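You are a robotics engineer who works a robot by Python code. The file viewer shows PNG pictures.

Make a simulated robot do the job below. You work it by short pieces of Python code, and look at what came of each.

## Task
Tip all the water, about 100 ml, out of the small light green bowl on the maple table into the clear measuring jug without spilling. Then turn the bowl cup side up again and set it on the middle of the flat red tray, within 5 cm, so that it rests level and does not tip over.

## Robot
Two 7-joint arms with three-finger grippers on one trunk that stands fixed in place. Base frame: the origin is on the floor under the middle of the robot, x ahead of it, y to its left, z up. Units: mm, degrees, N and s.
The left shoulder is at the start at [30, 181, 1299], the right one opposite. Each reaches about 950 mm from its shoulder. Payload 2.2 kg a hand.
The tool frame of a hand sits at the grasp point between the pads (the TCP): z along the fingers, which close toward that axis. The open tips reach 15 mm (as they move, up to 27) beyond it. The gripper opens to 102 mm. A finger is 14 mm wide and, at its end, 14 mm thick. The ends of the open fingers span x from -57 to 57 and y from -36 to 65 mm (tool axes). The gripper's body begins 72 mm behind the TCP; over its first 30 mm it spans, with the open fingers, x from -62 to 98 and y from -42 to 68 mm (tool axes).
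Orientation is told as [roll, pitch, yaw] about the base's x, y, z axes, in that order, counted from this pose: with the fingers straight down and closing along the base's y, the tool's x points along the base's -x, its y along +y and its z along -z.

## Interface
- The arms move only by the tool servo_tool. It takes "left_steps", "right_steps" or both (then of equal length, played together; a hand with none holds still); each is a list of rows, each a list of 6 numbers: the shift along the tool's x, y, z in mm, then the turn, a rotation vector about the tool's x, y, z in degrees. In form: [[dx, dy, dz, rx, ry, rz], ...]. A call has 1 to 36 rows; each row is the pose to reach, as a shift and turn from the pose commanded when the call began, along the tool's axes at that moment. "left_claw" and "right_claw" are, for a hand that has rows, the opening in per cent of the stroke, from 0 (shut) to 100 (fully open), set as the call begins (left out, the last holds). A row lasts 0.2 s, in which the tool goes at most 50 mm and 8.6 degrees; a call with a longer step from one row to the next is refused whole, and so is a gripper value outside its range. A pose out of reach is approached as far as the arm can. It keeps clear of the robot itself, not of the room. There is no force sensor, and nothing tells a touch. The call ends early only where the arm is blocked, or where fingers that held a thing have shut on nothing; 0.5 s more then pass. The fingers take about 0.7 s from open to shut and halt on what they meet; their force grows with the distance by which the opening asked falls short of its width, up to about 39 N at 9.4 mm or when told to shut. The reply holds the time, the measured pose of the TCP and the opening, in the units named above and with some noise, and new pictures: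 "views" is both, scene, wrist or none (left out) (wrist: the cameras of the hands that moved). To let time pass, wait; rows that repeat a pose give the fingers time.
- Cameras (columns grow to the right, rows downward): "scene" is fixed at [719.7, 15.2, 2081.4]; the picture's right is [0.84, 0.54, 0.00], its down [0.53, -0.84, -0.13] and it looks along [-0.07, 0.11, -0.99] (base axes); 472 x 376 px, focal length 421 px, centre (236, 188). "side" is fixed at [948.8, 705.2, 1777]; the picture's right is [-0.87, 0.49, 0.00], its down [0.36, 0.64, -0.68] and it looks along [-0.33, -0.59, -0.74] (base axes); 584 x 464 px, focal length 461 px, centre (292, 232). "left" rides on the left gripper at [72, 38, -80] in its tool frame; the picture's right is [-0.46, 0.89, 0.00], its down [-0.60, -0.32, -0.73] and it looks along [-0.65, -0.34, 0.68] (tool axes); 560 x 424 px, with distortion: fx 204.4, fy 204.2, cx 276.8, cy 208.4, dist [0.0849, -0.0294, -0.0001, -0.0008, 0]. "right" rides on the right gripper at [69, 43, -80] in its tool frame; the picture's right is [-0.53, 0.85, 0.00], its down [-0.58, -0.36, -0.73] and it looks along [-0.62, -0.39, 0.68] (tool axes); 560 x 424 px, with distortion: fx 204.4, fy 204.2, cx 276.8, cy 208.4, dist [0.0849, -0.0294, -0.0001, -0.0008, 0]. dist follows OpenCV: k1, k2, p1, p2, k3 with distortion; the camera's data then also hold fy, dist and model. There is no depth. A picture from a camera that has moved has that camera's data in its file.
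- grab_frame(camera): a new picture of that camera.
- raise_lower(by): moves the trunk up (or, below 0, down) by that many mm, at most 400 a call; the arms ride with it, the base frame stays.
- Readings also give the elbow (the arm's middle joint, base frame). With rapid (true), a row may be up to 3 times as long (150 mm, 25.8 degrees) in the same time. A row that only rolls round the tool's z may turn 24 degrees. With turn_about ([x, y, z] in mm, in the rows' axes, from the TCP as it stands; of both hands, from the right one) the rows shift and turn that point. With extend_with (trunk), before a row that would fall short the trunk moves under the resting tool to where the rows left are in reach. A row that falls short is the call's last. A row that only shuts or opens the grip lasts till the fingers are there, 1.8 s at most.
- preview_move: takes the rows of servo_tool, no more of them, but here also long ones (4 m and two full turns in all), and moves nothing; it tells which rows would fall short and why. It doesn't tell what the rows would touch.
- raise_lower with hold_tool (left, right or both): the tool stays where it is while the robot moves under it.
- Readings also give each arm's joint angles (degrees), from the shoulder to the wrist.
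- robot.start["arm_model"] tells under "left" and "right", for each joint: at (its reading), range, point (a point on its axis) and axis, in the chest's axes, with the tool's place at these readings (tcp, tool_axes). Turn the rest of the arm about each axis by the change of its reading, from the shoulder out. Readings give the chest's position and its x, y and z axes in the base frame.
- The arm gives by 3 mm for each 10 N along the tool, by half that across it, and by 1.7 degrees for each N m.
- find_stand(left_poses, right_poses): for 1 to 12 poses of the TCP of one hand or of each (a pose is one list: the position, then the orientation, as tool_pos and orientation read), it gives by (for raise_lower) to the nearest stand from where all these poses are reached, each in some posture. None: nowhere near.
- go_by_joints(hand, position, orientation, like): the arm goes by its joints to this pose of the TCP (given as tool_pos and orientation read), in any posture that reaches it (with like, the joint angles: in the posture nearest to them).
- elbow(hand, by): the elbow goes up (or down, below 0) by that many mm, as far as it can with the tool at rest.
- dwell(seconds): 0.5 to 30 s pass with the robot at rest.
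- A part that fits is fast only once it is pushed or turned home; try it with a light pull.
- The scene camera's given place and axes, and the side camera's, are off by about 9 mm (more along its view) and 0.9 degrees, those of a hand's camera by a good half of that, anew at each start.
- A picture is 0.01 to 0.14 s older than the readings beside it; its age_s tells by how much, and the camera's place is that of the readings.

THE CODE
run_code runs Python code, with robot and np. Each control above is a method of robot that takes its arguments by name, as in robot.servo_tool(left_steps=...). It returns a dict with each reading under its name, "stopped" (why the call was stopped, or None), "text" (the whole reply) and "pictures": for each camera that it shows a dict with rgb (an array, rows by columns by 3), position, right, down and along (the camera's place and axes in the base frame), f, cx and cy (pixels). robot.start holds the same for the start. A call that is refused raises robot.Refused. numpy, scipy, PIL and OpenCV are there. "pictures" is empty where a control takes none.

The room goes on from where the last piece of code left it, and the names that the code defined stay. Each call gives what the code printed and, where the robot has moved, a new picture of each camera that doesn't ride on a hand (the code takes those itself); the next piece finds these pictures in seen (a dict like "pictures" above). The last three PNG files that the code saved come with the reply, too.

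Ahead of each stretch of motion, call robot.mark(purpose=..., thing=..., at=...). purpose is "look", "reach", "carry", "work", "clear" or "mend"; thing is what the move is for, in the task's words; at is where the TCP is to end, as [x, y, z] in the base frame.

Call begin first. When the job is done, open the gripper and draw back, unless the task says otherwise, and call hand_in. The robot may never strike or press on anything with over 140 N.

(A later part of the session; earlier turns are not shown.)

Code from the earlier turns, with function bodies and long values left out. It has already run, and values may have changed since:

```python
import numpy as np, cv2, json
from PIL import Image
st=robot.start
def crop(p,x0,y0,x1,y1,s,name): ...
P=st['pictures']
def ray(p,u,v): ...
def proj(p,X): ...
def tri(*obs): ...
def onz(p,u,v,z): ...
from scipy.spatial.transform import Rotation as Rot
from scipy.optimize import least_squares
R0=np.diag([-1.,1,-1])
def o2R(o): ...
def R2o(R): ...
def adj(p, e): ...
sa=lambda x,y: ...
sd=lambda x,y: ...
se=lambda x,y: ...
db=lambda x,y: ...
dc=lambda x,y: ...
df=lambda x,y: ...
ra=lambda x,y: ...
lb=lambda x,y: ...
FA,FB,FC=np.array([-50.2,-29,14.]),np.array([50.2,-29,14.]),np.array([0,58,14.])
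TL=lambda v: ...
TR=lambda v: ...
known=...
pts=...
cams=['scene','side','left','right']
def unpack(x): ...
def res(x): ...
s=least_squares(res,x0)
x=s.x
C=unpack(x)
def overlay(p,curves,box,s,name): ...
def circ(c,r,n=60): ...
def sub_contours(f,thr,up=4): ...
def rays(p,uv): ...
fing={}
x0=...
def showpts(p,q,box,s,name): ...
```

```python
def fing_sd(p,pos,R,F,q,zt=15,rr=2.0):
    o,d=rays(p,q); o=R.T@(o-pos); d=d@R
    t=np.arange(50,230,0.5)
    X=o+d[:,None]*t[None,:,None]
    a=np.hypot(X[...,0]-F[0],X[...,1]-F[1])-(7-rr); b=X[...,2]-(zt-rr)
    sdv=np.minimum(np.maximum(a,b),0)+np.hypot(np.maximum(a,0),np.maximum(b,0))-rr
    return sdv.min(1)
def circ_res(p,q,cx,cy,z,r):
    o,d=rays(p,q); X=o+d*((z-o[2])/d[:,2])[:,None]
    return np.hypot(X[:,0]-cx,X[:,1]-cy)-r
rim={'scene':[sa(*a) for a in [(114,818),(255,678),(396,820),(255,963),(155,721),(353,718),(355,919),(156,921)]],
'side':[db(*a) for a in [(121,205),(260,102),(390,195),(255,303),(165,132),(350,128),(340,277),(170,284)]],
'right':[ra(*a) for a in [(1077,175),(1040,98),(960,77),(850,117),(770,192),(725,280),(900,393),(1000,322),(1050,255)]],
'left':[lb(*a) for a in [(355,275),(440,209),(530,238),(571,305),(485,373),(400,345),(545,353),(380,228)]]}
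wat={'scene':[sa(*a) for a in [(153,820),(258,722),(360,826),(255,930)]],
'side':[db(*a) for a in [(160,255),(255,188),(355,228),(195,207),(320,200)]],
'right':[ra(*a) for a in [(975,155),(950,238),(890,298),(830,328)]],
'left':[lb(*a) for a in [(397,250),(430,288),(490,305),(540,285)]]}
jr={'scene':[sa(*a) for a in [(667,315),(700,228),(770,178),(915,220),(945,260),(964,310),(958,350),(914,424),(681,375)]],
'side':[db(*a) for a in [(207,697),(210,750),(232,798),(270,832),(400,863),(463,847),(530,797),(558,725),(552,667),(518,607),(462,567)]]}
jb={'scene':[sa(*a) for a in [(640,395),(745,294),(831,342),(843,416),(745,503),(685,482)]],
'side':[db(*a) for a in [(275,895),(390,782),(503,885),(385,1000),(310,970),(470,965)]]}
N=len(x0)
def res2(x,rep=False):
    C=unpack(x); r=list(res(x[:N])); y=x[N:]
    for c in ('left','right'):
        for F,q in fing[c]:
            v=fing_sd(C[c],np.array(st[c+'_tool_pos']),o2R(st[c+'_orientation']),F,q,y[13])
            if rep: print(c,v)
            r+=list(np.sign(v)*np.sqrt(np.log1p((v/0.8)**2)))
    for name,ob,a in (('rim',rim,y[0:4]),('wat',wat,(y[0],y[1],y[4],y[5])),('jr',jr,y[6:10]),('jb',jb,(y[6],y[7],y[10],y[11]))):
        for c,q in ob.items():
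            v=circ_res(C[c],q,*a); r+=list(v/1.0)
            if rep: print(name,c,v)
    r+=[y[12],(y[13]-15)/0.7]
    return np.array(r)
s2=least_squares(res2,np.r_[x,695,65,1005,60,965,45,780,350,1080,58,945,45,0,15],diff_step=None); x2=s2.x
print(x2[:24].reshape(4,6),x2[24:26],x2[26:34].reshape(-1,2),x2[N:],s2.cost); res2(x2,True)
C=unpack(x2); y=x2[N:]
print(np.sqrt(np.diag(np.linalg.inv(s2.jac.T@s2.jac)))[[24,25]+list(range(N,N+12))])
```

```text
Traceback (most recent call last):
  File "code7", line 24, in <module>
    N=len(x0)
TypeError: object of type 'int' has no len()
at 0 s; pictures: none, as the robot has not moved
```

```python
x=s.x; N=len(x)
def res2(x,rep=False):
    C=unpack(x); r=list(res(x[:N])); y=x[N:]
    for c in ('left','right'):
        for F,q in fing[c]:
            v=fing_sd(C[c],np.array(st[c+'_tool_pos']),o2R(st[c+'_orientation']),F,q,y[13])
            if rep: print(c,v)
            r+=list(np.sign(v)*np.sqrt(np.log1p((v/0.8)**2)))
    for name,ob,a in (('rim',rim,y[0:4]),('wat',wat,(y[0],y[1],y[4],y[5])),('jr',jr,y[6:10]),('jb',jb,(y[6],y[7],y[10],y[11]))):
        for c,q in ob.items():
            v=circ_res(C[c],q,*a); r+=list(v/1.0)
            if rep: print(name,c,v)
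    r+=[y[12],(y[13]-15)/0.7]
    return np.array(r)
s2=least_squares(res2,np.r_[x,695,65,1005,60,965,45,780,350,1080,58,945,45,0,15],max_nfev=40); x2=s2.x
print(x2[:24].reshape(4,6),x2[24:26],x2[26:34].reshape(-1,2),x2[N:],s2.cost); res2(x2,True)
C=unpack(x2); y=x2[N:]
print(np.sqrt(np.diag(np.linalg.inv(s2.jac.T@s2.jac)))[[24,25]+list(range(N,N+12))])
```

```text
[[-2.5   1.15  2.87  0.58 -0.44  0.24]
 [-1.99  1.08 -2.38 -0.09  0.14 -0.33]
 [ 1.68 -2.6   3.55 -0.46  0.12 -0.45]
 [ 1.18  1.89 -0.94  0.45 -0.05 -0.51]] [937.18 949.39] [[ 595.14  -97.68]
 [ 890.12  -58.6 ]
 [ 621.37 -293.66]
 [ 917.27 -254.5 ]] [ 694.     66.2  1007.35   60.09  964.56   46.02  779.73  352.63 1081.51   59.49  939.94   45.97   -0.     15.15] 84.92198413371769
left [ 0.69 -0.18 -0.2  -0.3  -0.22 -0.31 -0.39 -0.39 -0.39  0.16  1.55  2.97  0.05  0.09  0.   -0.08 -0.12 -0.1  -0.11 -0.01  0.01  0.05  0.11  0.07  0.6 ]
left [-0.27 -0.15 -0.16 -0.08  0.01 -0.07 -0.07  0.06 -0.12 -0.13 -0.13 -0.13 -0.1  -0.2  -0.21 -0.24 -0.22 -0.25 -0.22 -0.22 -0.16 -0.16 -0.1   0.03  0.06  0.11
  0.16  0.08]
left [ 3.77  1.94  0.07  0.39  1.85  0.77 -0.01 -0.05 -0.09 -0.14 -0.19 -0.24 -0.06 -0.08  0.09  0.08 -0.12 -0.31]
right [-0.   -0.03  0.   -0.08 -0.17 -0.14 -0.26 -0.3  -0.22 -0.01 -0.04  0.17  0.15  0.21  0.18  0.24  0.28  0.32  0.26  0.3   0.35]
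right [ 3.88 -0.36 -0.22 -0.15 -0.17 -0.    0.08  0.16  0.02 -0.19 -0.17 -0.26 -0.18 -0.25 -0.23  0.66  2.02  0.35 -0.51  0.15  0.22 -0.22 -0.25 -0.02  0.8   1.61
  2.09  1.   -0.01 -0.32 -0.35 -0.33 -0.36 -0.28 -0.18 -0.1  -0.13  0.2   0.47]
right [ 0.01 -0.07  0.03  0.14  0.24  0.35  0.07  0.18  0.13  0.04  0.13  0.07 -0.19 -0.37 -0.26 -0.32 -0.38 -0.24 -0.3  -0.36 -0.42 -0.29]
rim scene [-0.24 -0.59 -0.83  0.46 -0.8  -0.81 -0.76  0.05]
rim side [-0.54  0.14  0.34 -0.14 -0.29 -0.    0.02 -0.24]
rim right [ 0.36  0.05  1.16  1.37 -0.08 -1.19  0.87 -0.6  -0.89]
rim left [-0.37  1.33 -0.42 -0.21  2.65 -1.13  0.63  0.7 ]
wat scene [-1.22 -1.36  0.11  0.39]
wat side [ 0.6  -0.85  1.39  0.23 -0.5 ]
wat right [0.41 0.94 0.23 0.44]
wat left [ 0.56 -0.44 -0.34 -0.6 ]
jr scene [-0.51 -0.72  1.7  -0.09 -0.07  1.51 -0.34 -1.43 -0.9 ]
jr side [-0.38  0.23  0.76  0.01 -0.48  0.2   1.3   0.49 -0.31 -0.48 -0.49]
jb scene [1.62 2.34 2.18 0.13 3.83 2.87]
jb side [-2.36 -2.64 -2.29 -1.5  -2.07 -2.12]
[2.05 2.08 0.92 0.89 1.53 0.22 1.87 0.46 1.17 0.94 1.74 0.29 2.44 0.32]
at 0 s; pictures: none, as the robot has not moved
```

```python
BC=np.array([694.0,66.2,1007.3]); ZT=937.2; ZTR=949.4; JC=np.array([779.7,352.6,1081.5]); TC=x2[26:34].reshape(-1,2).mean(0); print(TC)
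avg={}
for c in cams:
    fr=[robot.grab_frame(camera=c)['pictures'][c]['rgb'].astype(float) for i in range(3)]
    avg[c]=dict(C[c]); avg[c]['rgb']=np.mean(fr,0).round().astype(np.uint8)
prof=[(0,60),(-20,55.5),(-43,49),(-55,43)]
cur=[circ(BC+[0,0,dz],r,70) for dz,r in prof]
overlay(avg['side'],cur,(215,212,287,282),14,'a.png');overlay(avg['right'],cur,(362,65,452,148),12,'b.png');overlay(avg['left'],cur,(203,155,263,212),16,'c.png');
```

```text
[ 755.98 -176.11]
at 0 s; pictures: a.png, b.png, c.png
```

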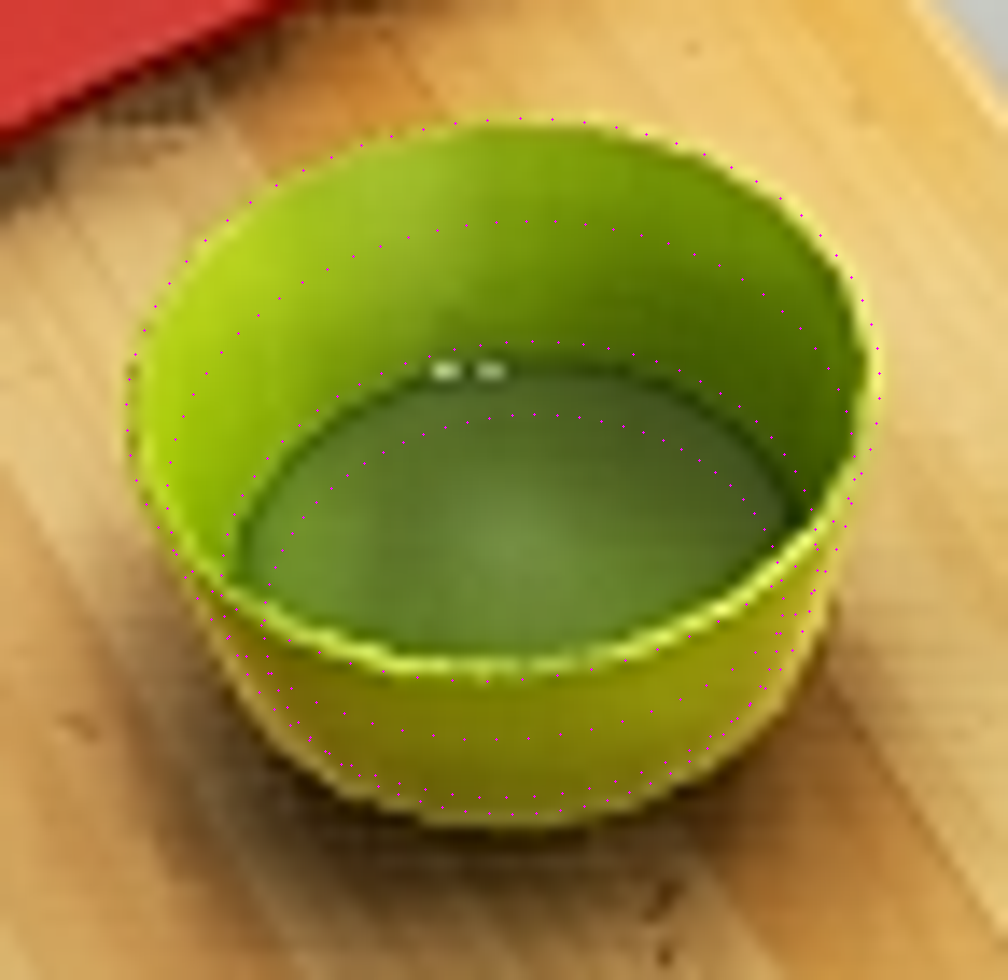

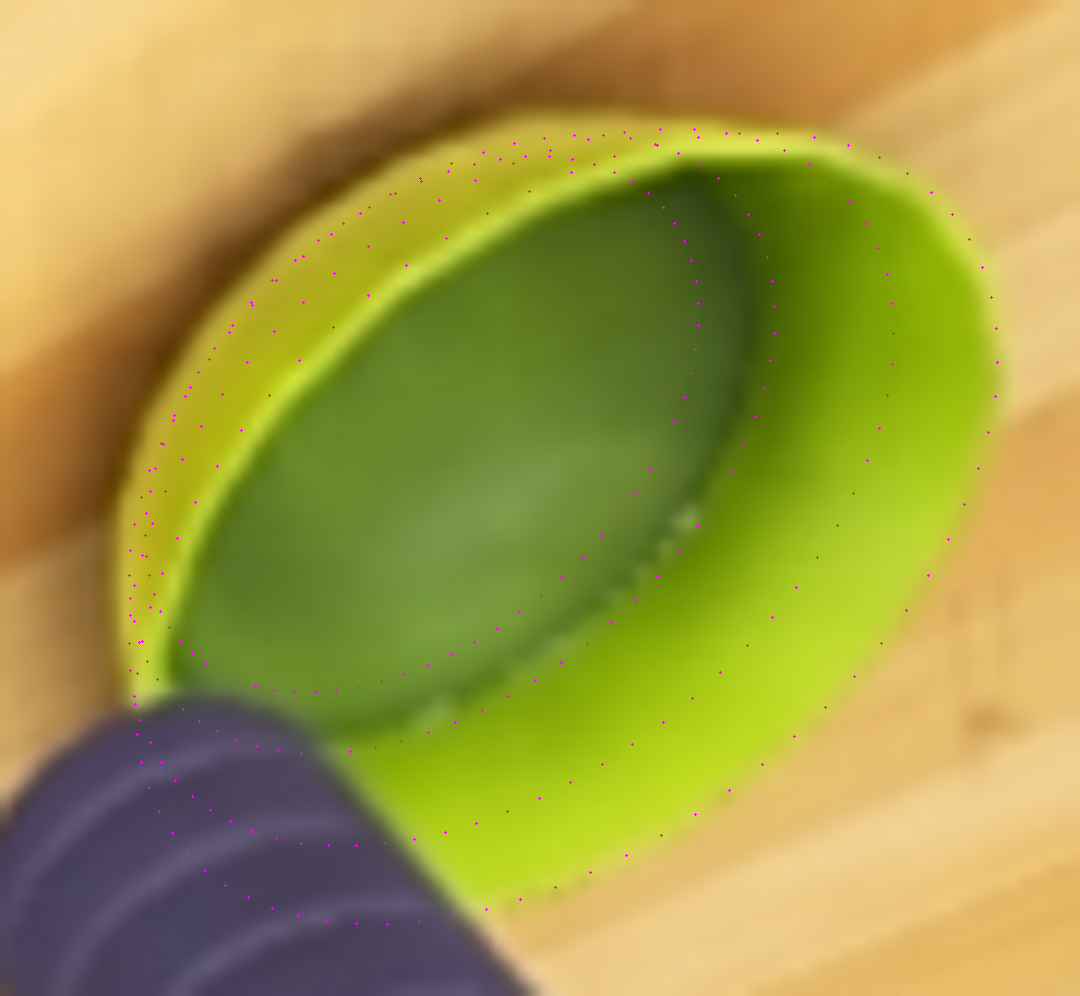

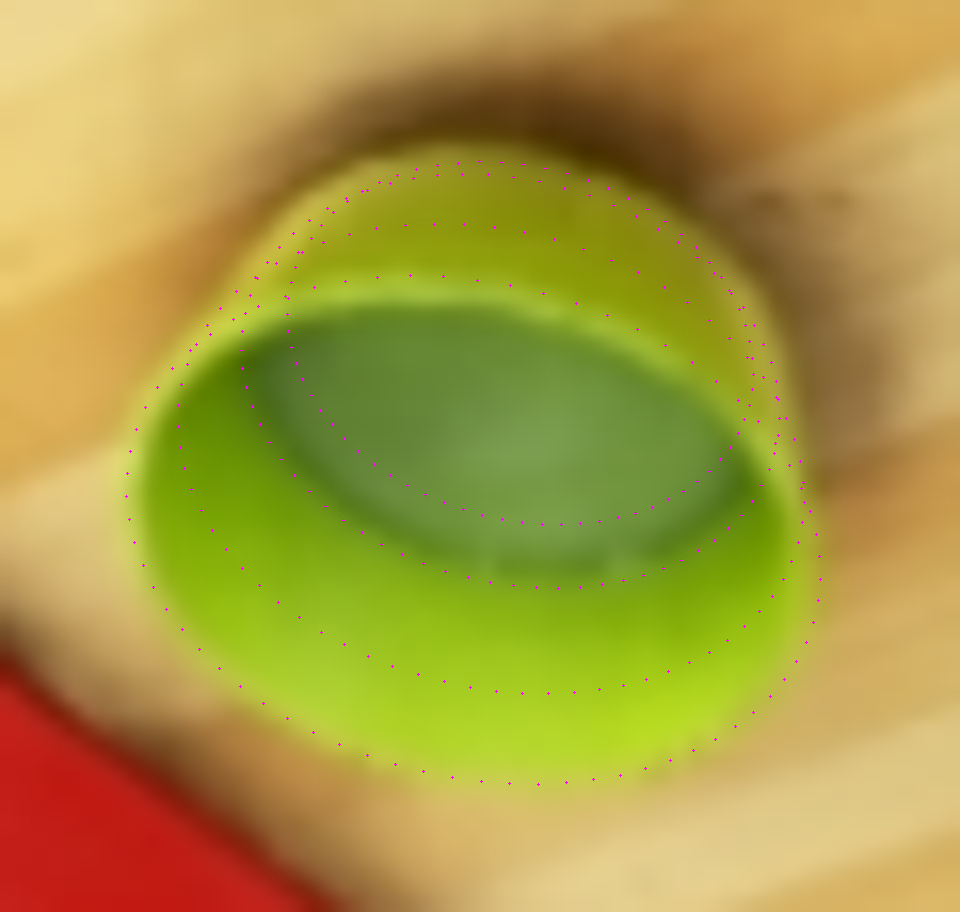

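```python
AM=st['arm_model']['left']; CP=np.array(st['chest position']); CA=np.array(st['chest axes']).T
def fk(q):
    R=np.eye(3);t=np.zeros(3);ps=[]
    for i in range(7):
        a=np.array(AM['axis'][i]);a/=np.linalg.norm(a);p=np.array(AM['point'][i])
        ps.append(CP+CA@(R@p+t))
        Ri=Rot.from_rotvec(a*np.radians(q[i]-AM['at'][i])).as_matrix()
        t=R@(p-Ri@p)+t;R=R@Ri
    return CP+CA@(R@np.array(AM['tcp'])+t),CA@R@np.array(AM['tool_axes']).T,np.array(ps)
rng=np.array(AM['range'])
def ik(p,R,q0):
    def f(q):
        a,B,_=fk(q);return np.r_[a-p,5*Rot.from_matrix(B@R.T).as_rotvec(degrees=True),0.03*(q-q0)]
    r=least_squares(f,np.clip(q0,rng[:,0]+.01,rng[:,1]-.01),bounds=(rng[:,0],rng[:,1]));return r.x,np.linalg.norm(r.fun[:6])
Rz=lambda a:Rot.from_euler('z',a,degrees=True).as_matrix()
Rv=lambda v:Rot.from_rotvec(v,degrees=True).as_matrix()
az=lambda a:np.array([np.cos(np.radians(a)),np.sin(np.radians(a)),0])
Z=np.array([0,0,1.])
# bowl frame: origin rim centre, z up, +x points from the grip to the centre
SL=11.5
Rbt=Rv([0,-SL,0])@Rz(30)@R0
zt=Rbt[:,2]; nin=Rbt@np.array([-.866,-.5,0])
pbt=np.array([-58.5,0,0])+6*zt-3.2*nin
print(zt,nin,pbt)
def tool(pb,Rb): return pb+Rb@pbt,Rb@Rbt
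# water volume against tilt
zs=np.arange(-63.5,0,1.);rin=np.interp(zs,[-64,-60,-55,-43,0],[28,38,43,47.5,57])
g=np.arange(-57.5,58,1.);X,Y,Zz=np.meshgrid(g,g,zs,indexing='ij');ins=np.hypot(X,Y)<rin
print('vol',(ins&(Zz<-43)).sum()/1000)
for t in range(35,85,5):
    a=np.radians(t);print(t,(ins&(Zz*np.cos(a)-(X-57)*np.sin(a)<0)).sum()/1000,end='; ')
print()
def pourpose(yaw,psi,t,lip):
    Rb=Rv(np.cross(Z,az(psi))*t)@Rz(yaw)
    return lip-Rb@(60*az(psi-yaw)),Rb
for yg,yp,psi in [(-10,0,90),(-5,20,110),(0,30,110),(0,35,120),(0,45,120)]:
    print('---',yg,yp,psi); q=np.array(AM['at'])
    seq=[('grasp',(BC,Rz(yg))),('lift',(BC+[10,40,130],Rz(yg)))]+[('t%d'%t,pourpose(yp,psi,t,JC+az(psi)*d+Z*h)) for t,d,h in [(20,-70,60),(45,-25,38),(75,-20,25),(105,-10,25),(60,-40,45)]]+[('mid',(BC+[40,0,130],Rz(0))),('tray',(np.r_[TC,ZTR+70],Rz(-26)))]
    for n,b in seq:
        p,R=tool(*b);q,e=ik(p,R,q);w=fk(q)[2];print(n,p,q.round(0),round(e,1),round(np.linalg.norm(w[5]-w[1])),w[3].round(0),w[5].round(0))
```

```text
[ 0.2   0.   -0.98] [ 0.98 -0.    0.2 ] [-60.44   0.    -6.52]
vol 116.752
35 163.586; 40 124.548; 45 94.358; 50 66.224; 55 45.162; 60 28.468; 65 15.454; 70 6.258; 75 0.914; 80 0.0; 
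--- -10 0 90
grasp [ 634.48   76.7  1000.78] [ -7.  44.  30.  68. -36.  33.  55.] 0.0 572 [ 350.  197. 1451.] [ 590.   85. 1225.]
lift [ 644.48  116.7  1130.78] [ -7.  34.  24.  72. -28.  44.  44.] 0.0 574 [ 311.  225. 1521.] [ 600.  125. 1355.]
t20 [ 719.26  223.99 1155.9 ] [ 8. 46. 13. 53.  2. 57. 21.] 0.0 657 [ 342.  289. 1469.] [ 674.  301. 1366.]
t45 [ 719.26  280.57 1157.32] [20. 56.  7. 41. 28. 75.  5.] 0.0 693 [ 351.  344. 1403.] [ 674.  439. 1316.]
t75 [ 719.26  310.78 1162.77] [ 29.  86. -11.  18.  54. 100.  11.] 6.3 726 [ 362.  360. 1259.] [ 666.  524. 1222.]
t105 [ 719.26  351.83 1166.14] [ 34.  93. -12.  18.  81. 107.  17.] 38.4 726 [ 343.  373. 1205.] [ 631.  549. 1119.]
t60 [ 719.26  276.96 1175.2 ] [ 23. 101. -26.   2.  42. 104.  21.] 2.8 709 [ 375.  311. 1225.] [ 677.  472. 1287.]
mid [ 673.56   66.2  1130.78] [-12. 107. -26.   2. -22.  99.  39.] 76.6 709 [ 393.   87. 1266.] [ 724.   48. 1365.]
tray [ 701.65 -149.61 1012.88] [-23. 118. -21.   2. -18.  78.  29.] 6.4 713 [ 349.    2. 1207.] [ 668. -133. 1237.]
--- -5 20 110
grasp [ 633.79   71.47 1000.78] [ -8.  44.  31.  67. -38.  34.  62.] 0.0 572 [ 350.  191. 1449.] [ 588.   75. 1225.]
lift [ 643.79  111.47 1130.78] [ -8.  33.  25.  71. -29.  45.  51.] 0.0 574 [ 311.  220. 1521.] [ 598.  115. 1355.]
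t20 [ 766.89  211.07 1155.9 ] [ 5. 51. 11. 46. -4. 53. 46.] 0.0 676 [ 360.  266. 1448.] [ 698.  267. 1366.]
t45 [ 747.54  264.24 1157.32] [18. 45. 18. 49. 32. 53. 16.] 0.0 656 [ 332.  335. 1440.] [ 651.  397. 1316.]
t75 [ 737.21  292.63 1162.77] [28. 51. 20. 44. 64. 70. -3.] 0.0 666 [ 329.  376. 1378.] [ 620.  480. 1221.]
t105 [ 723.17  331.21 1166.14] [34. 68. 15. 33. 87. 91. -4.] 0.0 694 [ 334.  390. 1282.] [ 606.  519. 1108.]
t60 [ 748.78  260.85 1175.2 ] [21. 46. 18. 49. 50. 59.  5.] 0.0 657 [ 330.  350. 1425.] [ 640.  428. 1287.]
mid [ 673.56   66.2  1130.78] [-12.  37.  34.  52. -28.  52.  57.] 0.0 611 [ 327.  182. 1484.] [ 628.   66. 1355.]
tray [ 701.65 -149.61 1012.88] [-23.  81.  13.  27. -21.  57.  37.] 0.1 705 [ 370.   37. 1330.] [ 661. -130. 1237.]
--- 0 30 110
grasp [ 633.56   66.2  1000.78] [ -8.  44.  32.  66. -39.  35.  68.] 0.0 574 [ 349.  185. 1448.] [ 588.   66. 1225.]
lift [ 643.56  106.2  1130.78] [ -9.  33.  26.  70. -31.  46.  58.] 0.0 575 [ 311.  214. 1519.] [ 598.  106. 1355.]
t20 [ 771.13  202.12 1159.49] [ 3. 53. 11. 44. -7. 55. 59.] 0.0 682 [ 365.  256. 1444.] [ 705.  252. 1373.]
t45 [ 750.94  257.58 1164.74] [16. 45. 18. 48. 29. 53. 29.] 0.0 659 [ 334.  328. 1444.] [ 657.  386. 1329.]
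t75 [ 739.    290.39 1172.91] [27. 50. 21. 44. 62. 69.  9.] 0.0 665 [ 327.  373. 1388.] [ 624.  476. 1239.]
t105 [ 723.1   334.07 1176.28] [34. 66. 16. 34. 85. 90.  7.] 0.0 692 [ 332.  392. 1295.] [ 606.  524. 1126.]
t60 [ 751.43  256.23 1184.29] [20. 45. 19. 48. 47. 58. 18.] 0.0 658 [ 330.  345. 1431.] [ 644.  419. 1303.]
mid [ 673.56   66.2  1130.78] [-12.  37.  34.  53. -28.  52.  57.] 0.0 611 [ 327.  182. 1484.] [ 628.   66. 1355.]
tray [ 701.65 -149.61 1012.88] [-23.  81.  12.  27. -21.  57.  37.] 0.1 705 [ 370.   37. 1330.] [ 661. -130. 1237.]
--- 0 35 120
grasp [ 633.56   66.2  1000.78] [ -8.  44.  32.  66. -39.  35.  68.] 0.0 574 [ 349.  185. 1448.] [ 588.   66. 1225.]
lift [ 643.56  106.2  1130.78] [ -9.  33.  26.  70. -31.  46.  58.] 0.0 575 [ 311.  214. 1519.] [ 598.  106. 1355.]
t20 [ 794.34  206.83 1157.7 ] [ 3. 58.  8. 39. -9. 55. 64.] 0.0 694 [ 375.  248. 1426.] [ 719.  247. 1369.]
t45 [ 765.44  256.89 1161.04] [15. 41. 23. 50. 31. 43. 30.] 0.0 646 [ 328.  322. 1449.] [ 648.  369. 1322.]
t75 [ 749.15  285.09 1167.86] [26. 41. 33. 45. 71. 58. -1.] 0.0 635 [ 312.  363. 1402.] [ 602.  449. 1230.]
t105 [ 727.26  323.01 1171.23] [33. 53. 32. 37. 93. 83. -8.] 0.0 654 [ 317.  384. 1320.] [ 579.  489. 1117.]
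t60 [ 766.7   254.7  1179.76] [19. 39. 28. 48. 53. 47. 14.] 0.0 638 [ 320.  337. 1437.] [ 631.  398. 1295.]
mid [ 673.56   66.2  1130.78] [-12.  35.  40.  47. -27.  53.  56.] 0.0 611 [ 322.  180. 1476.] [ 628.   66. 1355.]
tray [ 701.65 -149.61 1012.88] [-23.  81.  15.  24. -21.  58.  36.] 0.1 705 [ 368.   36. 1325.] [ 661. -130. 1237.]
--- 0 45 120
grasp [ 633.56   66.2  1000.78] [ -8.  44.  32.  66. -39.  35.  68.] 0.0 574 [ 349.  185. 1448.] [ 588.   66. 1225.]
lift [ 643.56  106.2  1130.78] [ -9.  33.  26.  70. -31.  46.  58.] 0.0 575 [ 311.  214. 1519.] [ 598.  106. 1355.]
t20 [ 800.8   199.3  1161.25] [  2.  62.   5.  35. -11.  60.  76.] 0.0 705 [ 384.  235. 1412.] [ 730.  234. 1376.]
t45 [ 770.69  251.45 1168.38] [14. 43. 20. 49. 26. 44. 45.] 0.0 652 [ 333.  317. 1452.] [ 658.  359. 1335.]
t75 [ 752.08  283.68 1177.88] [25. 40. 31. 46. 68. 57. 12.] 0.0 636 [ 313.  361. 1412.] [ 607.  446. 1247.]
t105 [ 727.5   326.25 1181.25] [33. 52. 31. 39. 91. 82.  3.] 0.0 653 [ 315.  387. 1333.] [ 580.  494. 1135.]
t60 [ 770.87  251.13 1188.75] [18. 40. 26. 48. 49. 47. 28.] 0.0 643 [ 322.  332. 1442.] [ 639.  392. 1311.]
mid [ 673.56   66.2  1130.78] [-12.  36.  37.  50. -28.  53.  56.] 0.0 611 [ 324.  181. 1479.] [ 628.   66. 1355.]
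tray [ 701.65 -149.61 1012.88] [-23.  81.  14.  26. -21.  58.  37.] 0.1 705 [ 369.   37. 1327.] [ 661. -130. 1237.]
at 0 s; pictures: none, as the robot has not moved
```

```python
from scipy.spatial.transform import Slerp
from scipy.interpolate import PchipInterpolator as Pch
cmd=[np.array(st['left_tool_pos']),o2R([0,0,0])]
def rows_of(poses,frm=None):
    p0,Rc=frm or cmd
    return [[float(v) for v in np.r_[Rc.T@(p-p0),Rot.from_matrix(Rc.T@R).as_rotvec(degrees=True)]] for p,R in poses]
def steps(poses,frm=None):
    L=[tuple(frm or cmd)]+list(poses)
    return np.array([[np.linalg.norm(b[0]-a[0]),np.degrees(Rot.from_matrix(a[1].T@b[1]).magnitude())] for a,b in zip(L,L[1:])])
def go(poses,claw=None,views='wrist'):
    global cmd,last
    kw=dict(left_steps=rows_of(poses))
    if views: kw['views']=views
    if claw is not None: kw['left_claw']=claw
    r=robot.servo_tool(**kw); last=r
    cmd=[poses[-1][0].copy(),poses[-1][1].copy()]
    print(r['text']); print('stopped',r['stopped'],'err',np.array(r['left_tool_pos'])-cmd[0],Rot.from_matrix(o2R(r['left_orientation'])@cmd[1].T).as_rotvec(degrees=True))
    return r
ease=lambda n:(1-np.cos(np.pi*np.arange(1,n+1)/n))/2
def bez(ps,u):
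    ps=[np.array(p,float) for p in ps]
    while len(ps)>1: ps=[a+(b-a)*u for a,b in zip(ps,ps[1:])]
    return ps[0]
def sl(Ra,Rb,u): return Rv(Rot.from_matrix(Rb@Ra.T).as_rotvec(degrees=True)*u)@Ra
YG,YP,PSI=0,40,120
pg,Rg=tool(BC,Rz(YG)); pre=pg-58*Rg[:,2]
seq=[(pre,Rg),(pg,Rg),tool(BC+[10,20,100],Rz(5))]+[tool(*pourpose(YP,PSI,t,JC+az(90)*d+Z*h)) for t,d,h in [(20,-70,60),(45,-20,38),(75,-15,25),(110,-10,25),(60,-40,45)]]+[tool(BC+[40,0,130],Rz(0)),tool(np.r_[TC,ZTR+100],Rz(-22)),tool(np.r_[TC,ZTR+70],Rz(-22))]
print(robot.preview_move(left_steps=rows_of(seq))['text'])
reach=[(bez([cmd[0],cmd[0]+[60,-110,-60],pre-110*Rg[:,2],pre],u),sl(cmd[1],Rg,min(1,u*1.1))) for u in ease(16)]
print(steps(reach).T); print(robot.preview_move(left_steps=rows_of(reach))['text'])
```

```text
left hand would fall short: row 10, 11 (row 10: the arm would meet the other arm; short by 63.0 mm and 5.0 degrees; the last pose is in reach with the trunk moved by 50.0 mm; with extend_with the robot looks for a place from which the rows are in reach)
[[ 4.02 12.11 20.25 28.23 35.57 41.61 45.59 46.99 45.63 41.79 36.15 29.56 22.73 16.04  9.56  3.18]
 [ 0.34  1.    1.63  2.19  2.67  3.05  3.31  3.44  3.44  3.31  3.05  2.67  1.96  0.    0.    0.  ]]
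every row is in reach
at 0 s; pictures: scene, side
```

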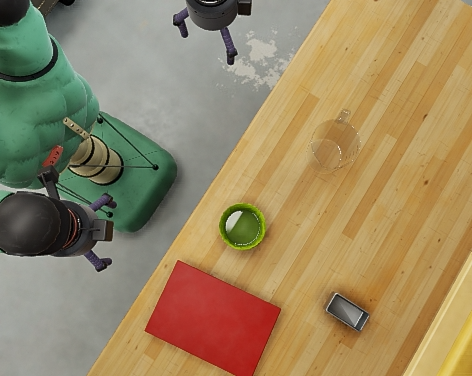

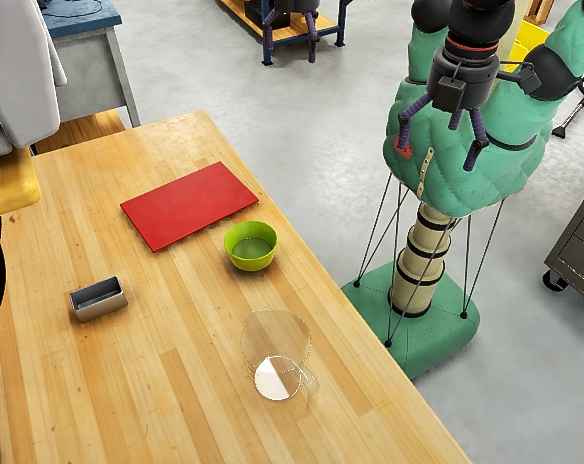

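```python
rs=[[50*u,-210*u,0,0,0,0] for u in map(float,ease(16))]
pv=robot.preview_move(left_steps=rows_of(reach),right_steps=rs)['text']; print(pv)
if 'every row' in pv:
    robot.mark(purpose='reach',thing='small light green bowl',at=[float(v) for v in pg])
    r=robot.servo_tool(left_steps=rows_of(reach),right_steps=rs,left_claw=45,views='wrist'); last=r
    cmd=[pre.copy(),Rg.copy()]
    print(r['text'],pre,R2o(Rg))
    EL=x2[12:18]
    W1raw=robot.grab_frame(camera='left'); W1=adj(W1raw['pictures']['left'],EL)
    overlay(W1,[circ(BC,60,120),circ(BC+[0,0,-43],46,80),circ(JC,59.5)],(0,0,560,424),2,'a.png')
```

```text
every row is in reach
t: 4.6
left_tool_pos: [619.8, 66.6, 1057.9]
left_orientation: [-5.7, -9.9, 30.4]
left_opening: 43.6
left_joint angles: [-10.8, 38.4, 26.8, 75.5, -37.7, 37.0, 68.7]
left_elbow: [325.5, 194.7, 1499.2]
right_tool_pos: [433.1, -309.0, 1344.5]
right_orientation: [0.0, 0.1, 0.1]
right_opening: 99.5
right_joint angles: [3.5, -3.2, 12.7, 97.2, -21.0, 73.0, 2.7]
right_elbow: [87.9, -307.3, 1639.8]
left joints allow a turn about the tool's z of: [240.0, -110.0]
right joints allow a turn about the tool's z of: [170.0, -170.0]
trunk travel left (down, up): [-383.0, 157.0]
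chest position: [3.7, -1.2, 1297.6]
chest axes: [[1.0, 0.0, -0.0029], [0.0, 1.0, 0.0007], [0.0029, -0.0007, 1.0]] [ 622.     66.2  1057.62] [-5.81 -9.94 30.51]
at 5 s; pictures: scene, side, a.png
```

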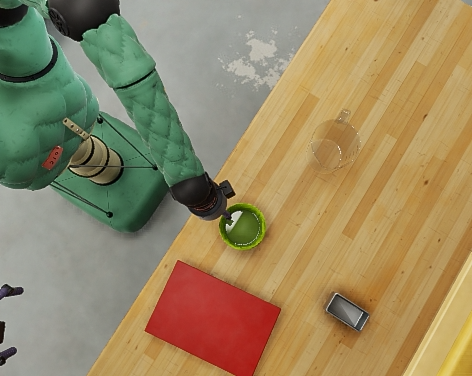

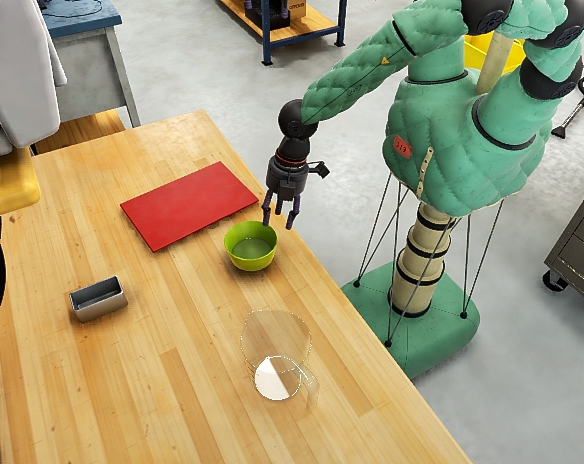

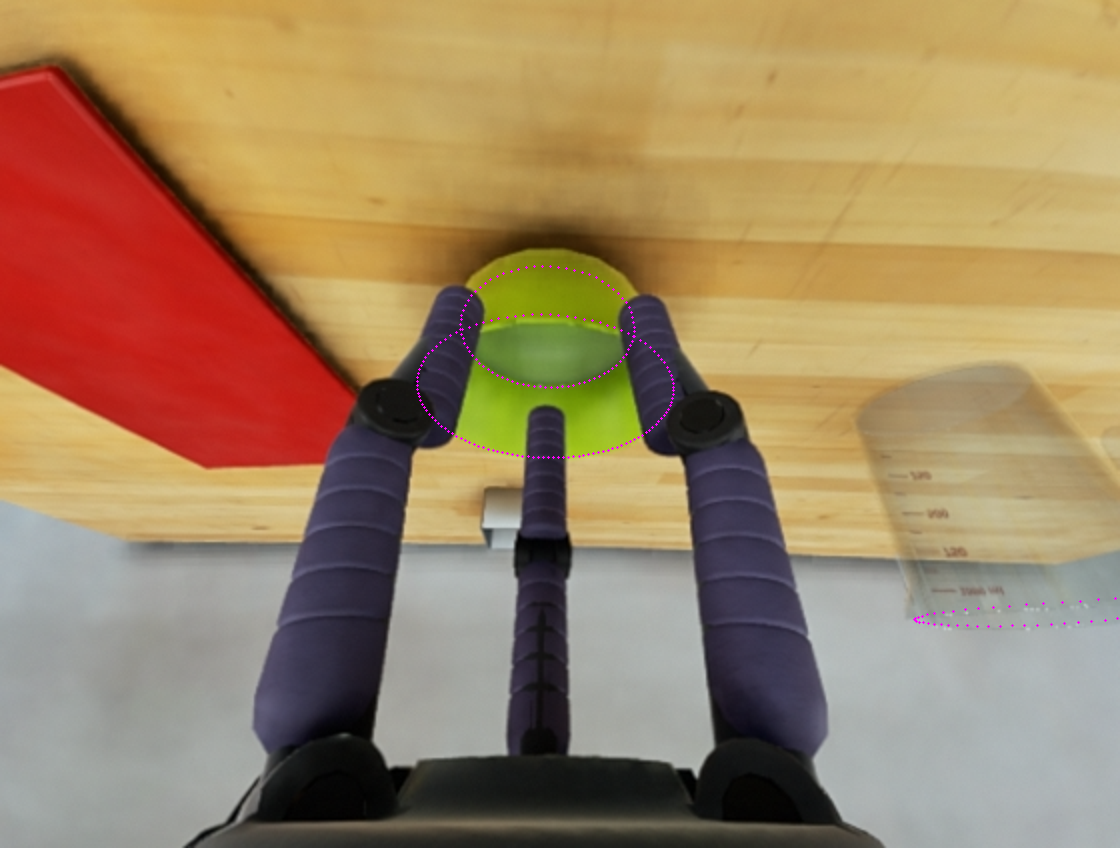

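```python
def look(n=4,cam='left'):
    rr=[robot.grab_frame(camera=cam) for i in range(n)]
    ps=[r['pictures'][cam] for r in rr]; p=dict(ps[0])
    for k in ('position','right','down','along'): p[k]=np.mean([q[k] for q in ps],0)
    p['rgb']=np.mean([q['rgb'] for q in ps],0).round().astype(np.uint8)
    i=cams.index(cam); p=adj(p,x2[6*i:6*i+6])
    if 'left_tool_pos' in rr[0]:
        p['tp']=np.mean([r['left_tool_pos'] for r in rr],0); p['tR']=Rot.from_matrix([o2R(r['left_orientation']) for r in rr]).mean().as_matrix()
    return p
W1=look(); print(W1raw['text']); print(W1.get('tp'),R2o(W1['tR']) if 'tR' in W1 else None)
overlay(W1,[circ(BC,60,160),circ(BC,57,160),circ(BC+[0,0,-43],51.5,120)],(210,110,340,240),8,'a.png')
overlay(W1,[circ(JC,59.5,120),circ(np.r_[JC[:2],ZT],48,100)],(410,165,560,330),6,'b.png');
```

```text
taken
None None
at 5 s; pictures: a.png, b.png
```

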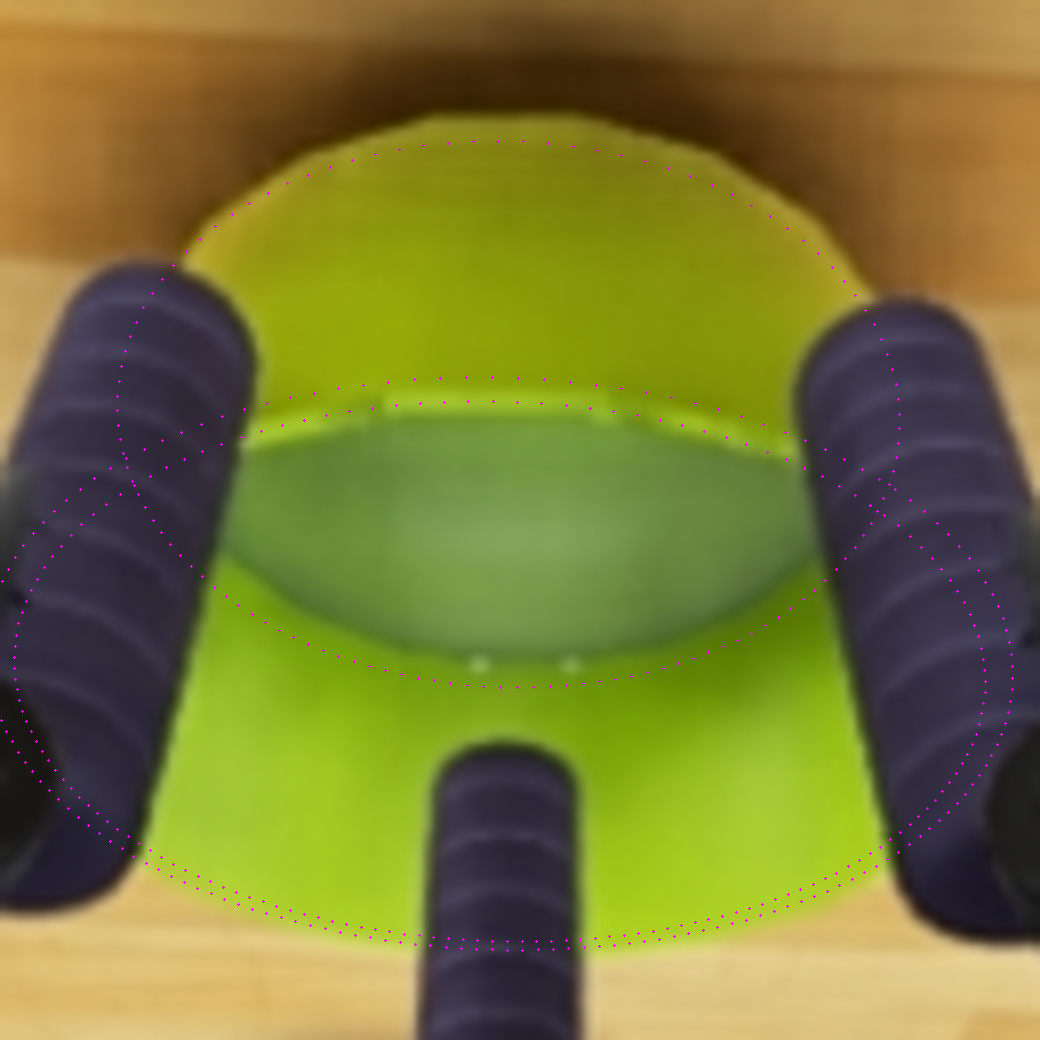

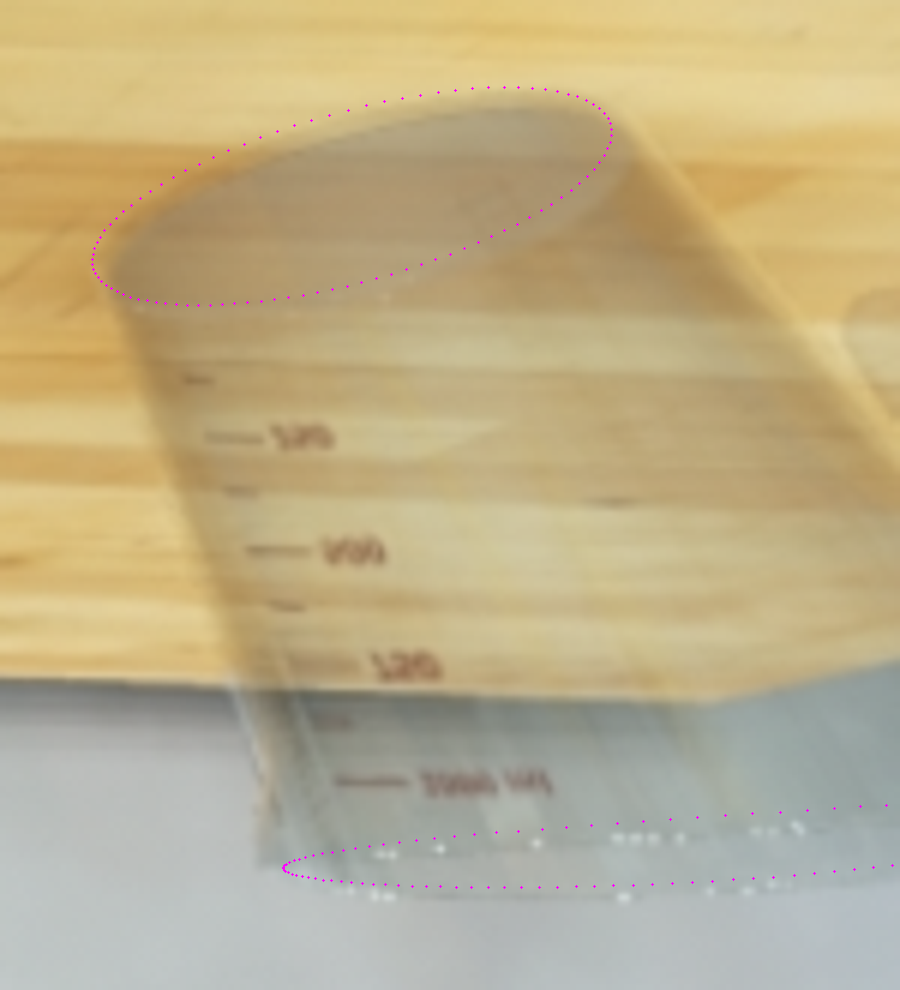

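```python
BC=np.array([694.3,66.2,1008.3]); JC=np.array([779.7,352.6,1083.5])
pg,Rg=tool(BC,Rz(0))
cmd=[np.array([620.2,66.5,1057.8]),Rg.copy()]
p0=cmd[0].copy()
robot.mark(purpose='reach',thing='small light green bowl',at=[float(v) for v in pg])
r=go([(p0+(pg-p0)*u,Rg) for u in ease(6)],views=None)
if r['stopped'] is None and np.linalg.norm(np.array(r['left_tool_pos'])-pg)<3.5:
    r=go([(pg,Rg)],claw=0,views=None)
W2=look(); rg=r
overlay(W2,[circ(BC,60,120),circ(BC+[0,0,-43],46,80),circ(JC,59.5)],(0,0,560,424),2,'a.png')
D2=look(cam='side'); overlay(D2,[circ(BC,60,60)],(205,180,315,290),9,'b.png');
```

```text
t: 6.1
left_tool_pos: [634.4, 65.3, 1004.1]
left_orientation: [-5.6, -9.9, 30.4]
left_opening: 43.6
left_joint angles: [-8.7, 45.4, 27.6, 70.2, -40.1, 34.3, 69.7]
left_elbow: [349.4, 188.5, 1456.8]
right_tool_pos: [433.4, -309.1, 1344.4]
right_orientation: [0.0, 0.1, 0.1]
right_opening: 99.5
right_joint angles: [3.5, -3.2, 12.7, 97.3, -21.0, 73.0, 2.7]
right_elbow: [87.9, -307.3, 1639.8]
left joints allow a turn about the tool's z of: [240.0, -110.0]
trunk travel left (down, up): [-383.0, 157.0]
chest position: [4.2, -1.4, 1297.6]
chest axes: [[1.0, 0.0, -0.0032], [0.0, 1.0, 0.0008], [0.0032, -0.0008, 1.0]]
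stopped None err [ 0.54 -0.9   2.32] [ 0.16  0.14 -0.07]
t: 7.0
left_tool_pos: [632.0, 64.9, 1003.2]
left_orientation: [-5.6, -9.9, 30.6]
left_opening: 4.6
left_joint angles: [-8.7, 45.4, 27.6, 70.2, -40.0, 34.5, 69.6]
left_elbow: [349.4, 188.5, 1456.8]
right_tool_pos: [433.1, -309.1, 1344.5]
right_orientation: [0.0, 0.1, 0.1]
right_opening: 99.5
right_joint angles: [3.5, -3.2, 12.7, 97.2, -21.0, 73.1, 2.7]
right_elbow: [87.9, -307.3, 1639.8]
left joints allow a turn about the tool's z of: [240.0, -110.0]
trunk travel left (down, up): [-383.0, 157.0]
chest position: [3.9, -1.3, 1297.6]
chest axes: [[1.0, 0.0, -0.003], [0.0, 1.0, 0.0008], [0.003, -0.0008, 1.0]]
stopped None err [-1.86 -1.3   1.42] [0.16 0.14 0.13]
at 8 s; pictures: scene, side, a.png, b.png
```

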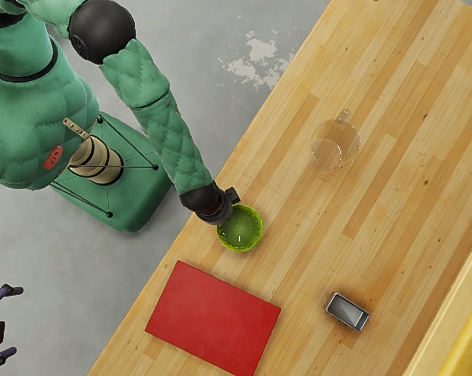

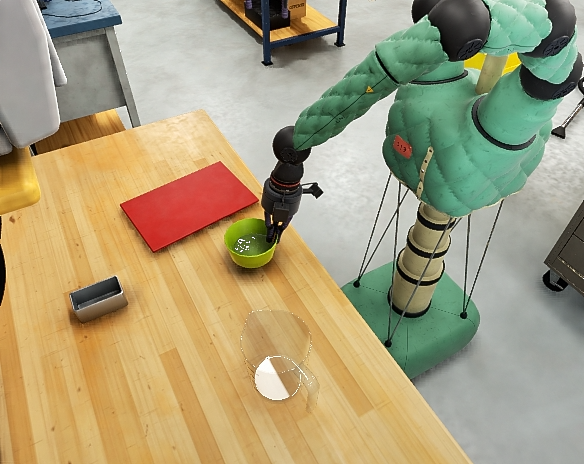

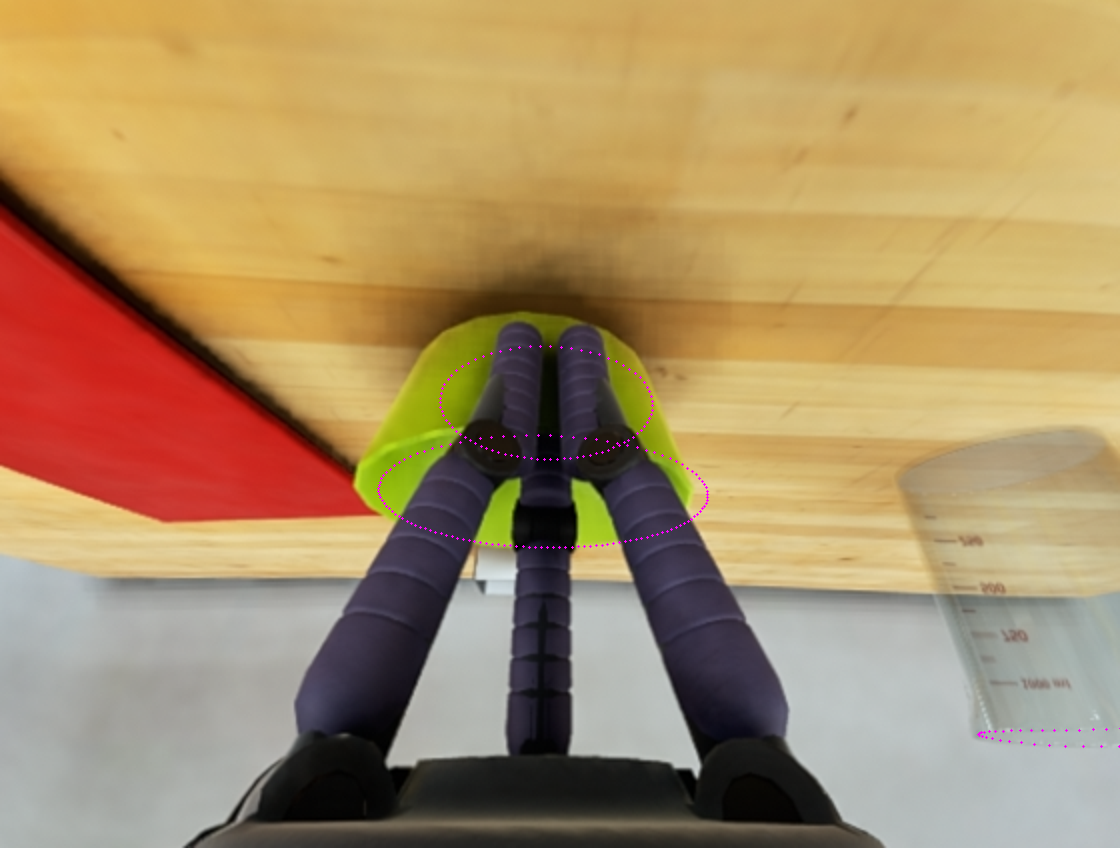

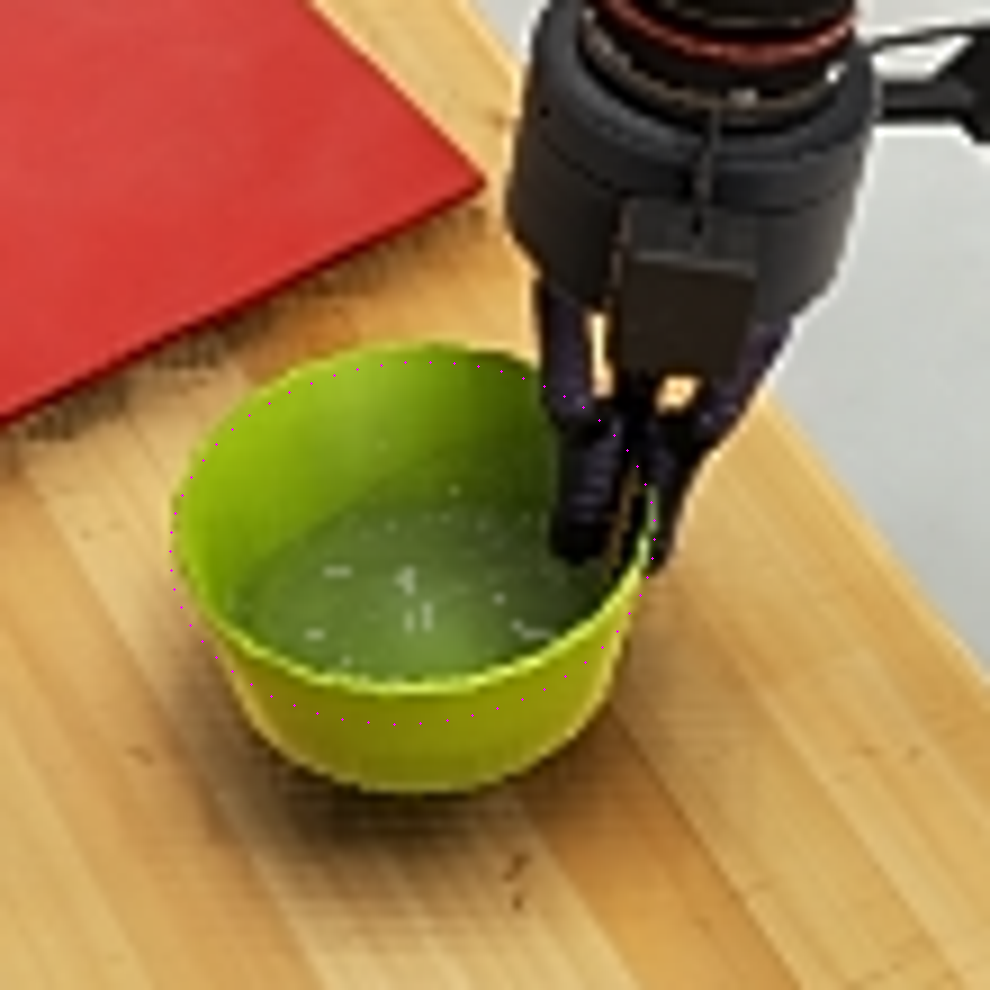

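```python
S2=look(cam='scene')
crop(S2,205,190,280,265,12,'a.png'); crop(W2,165,145,365,285,6,'b.png')
```

```text
at 12 s; pictures: a.png, b.png
```

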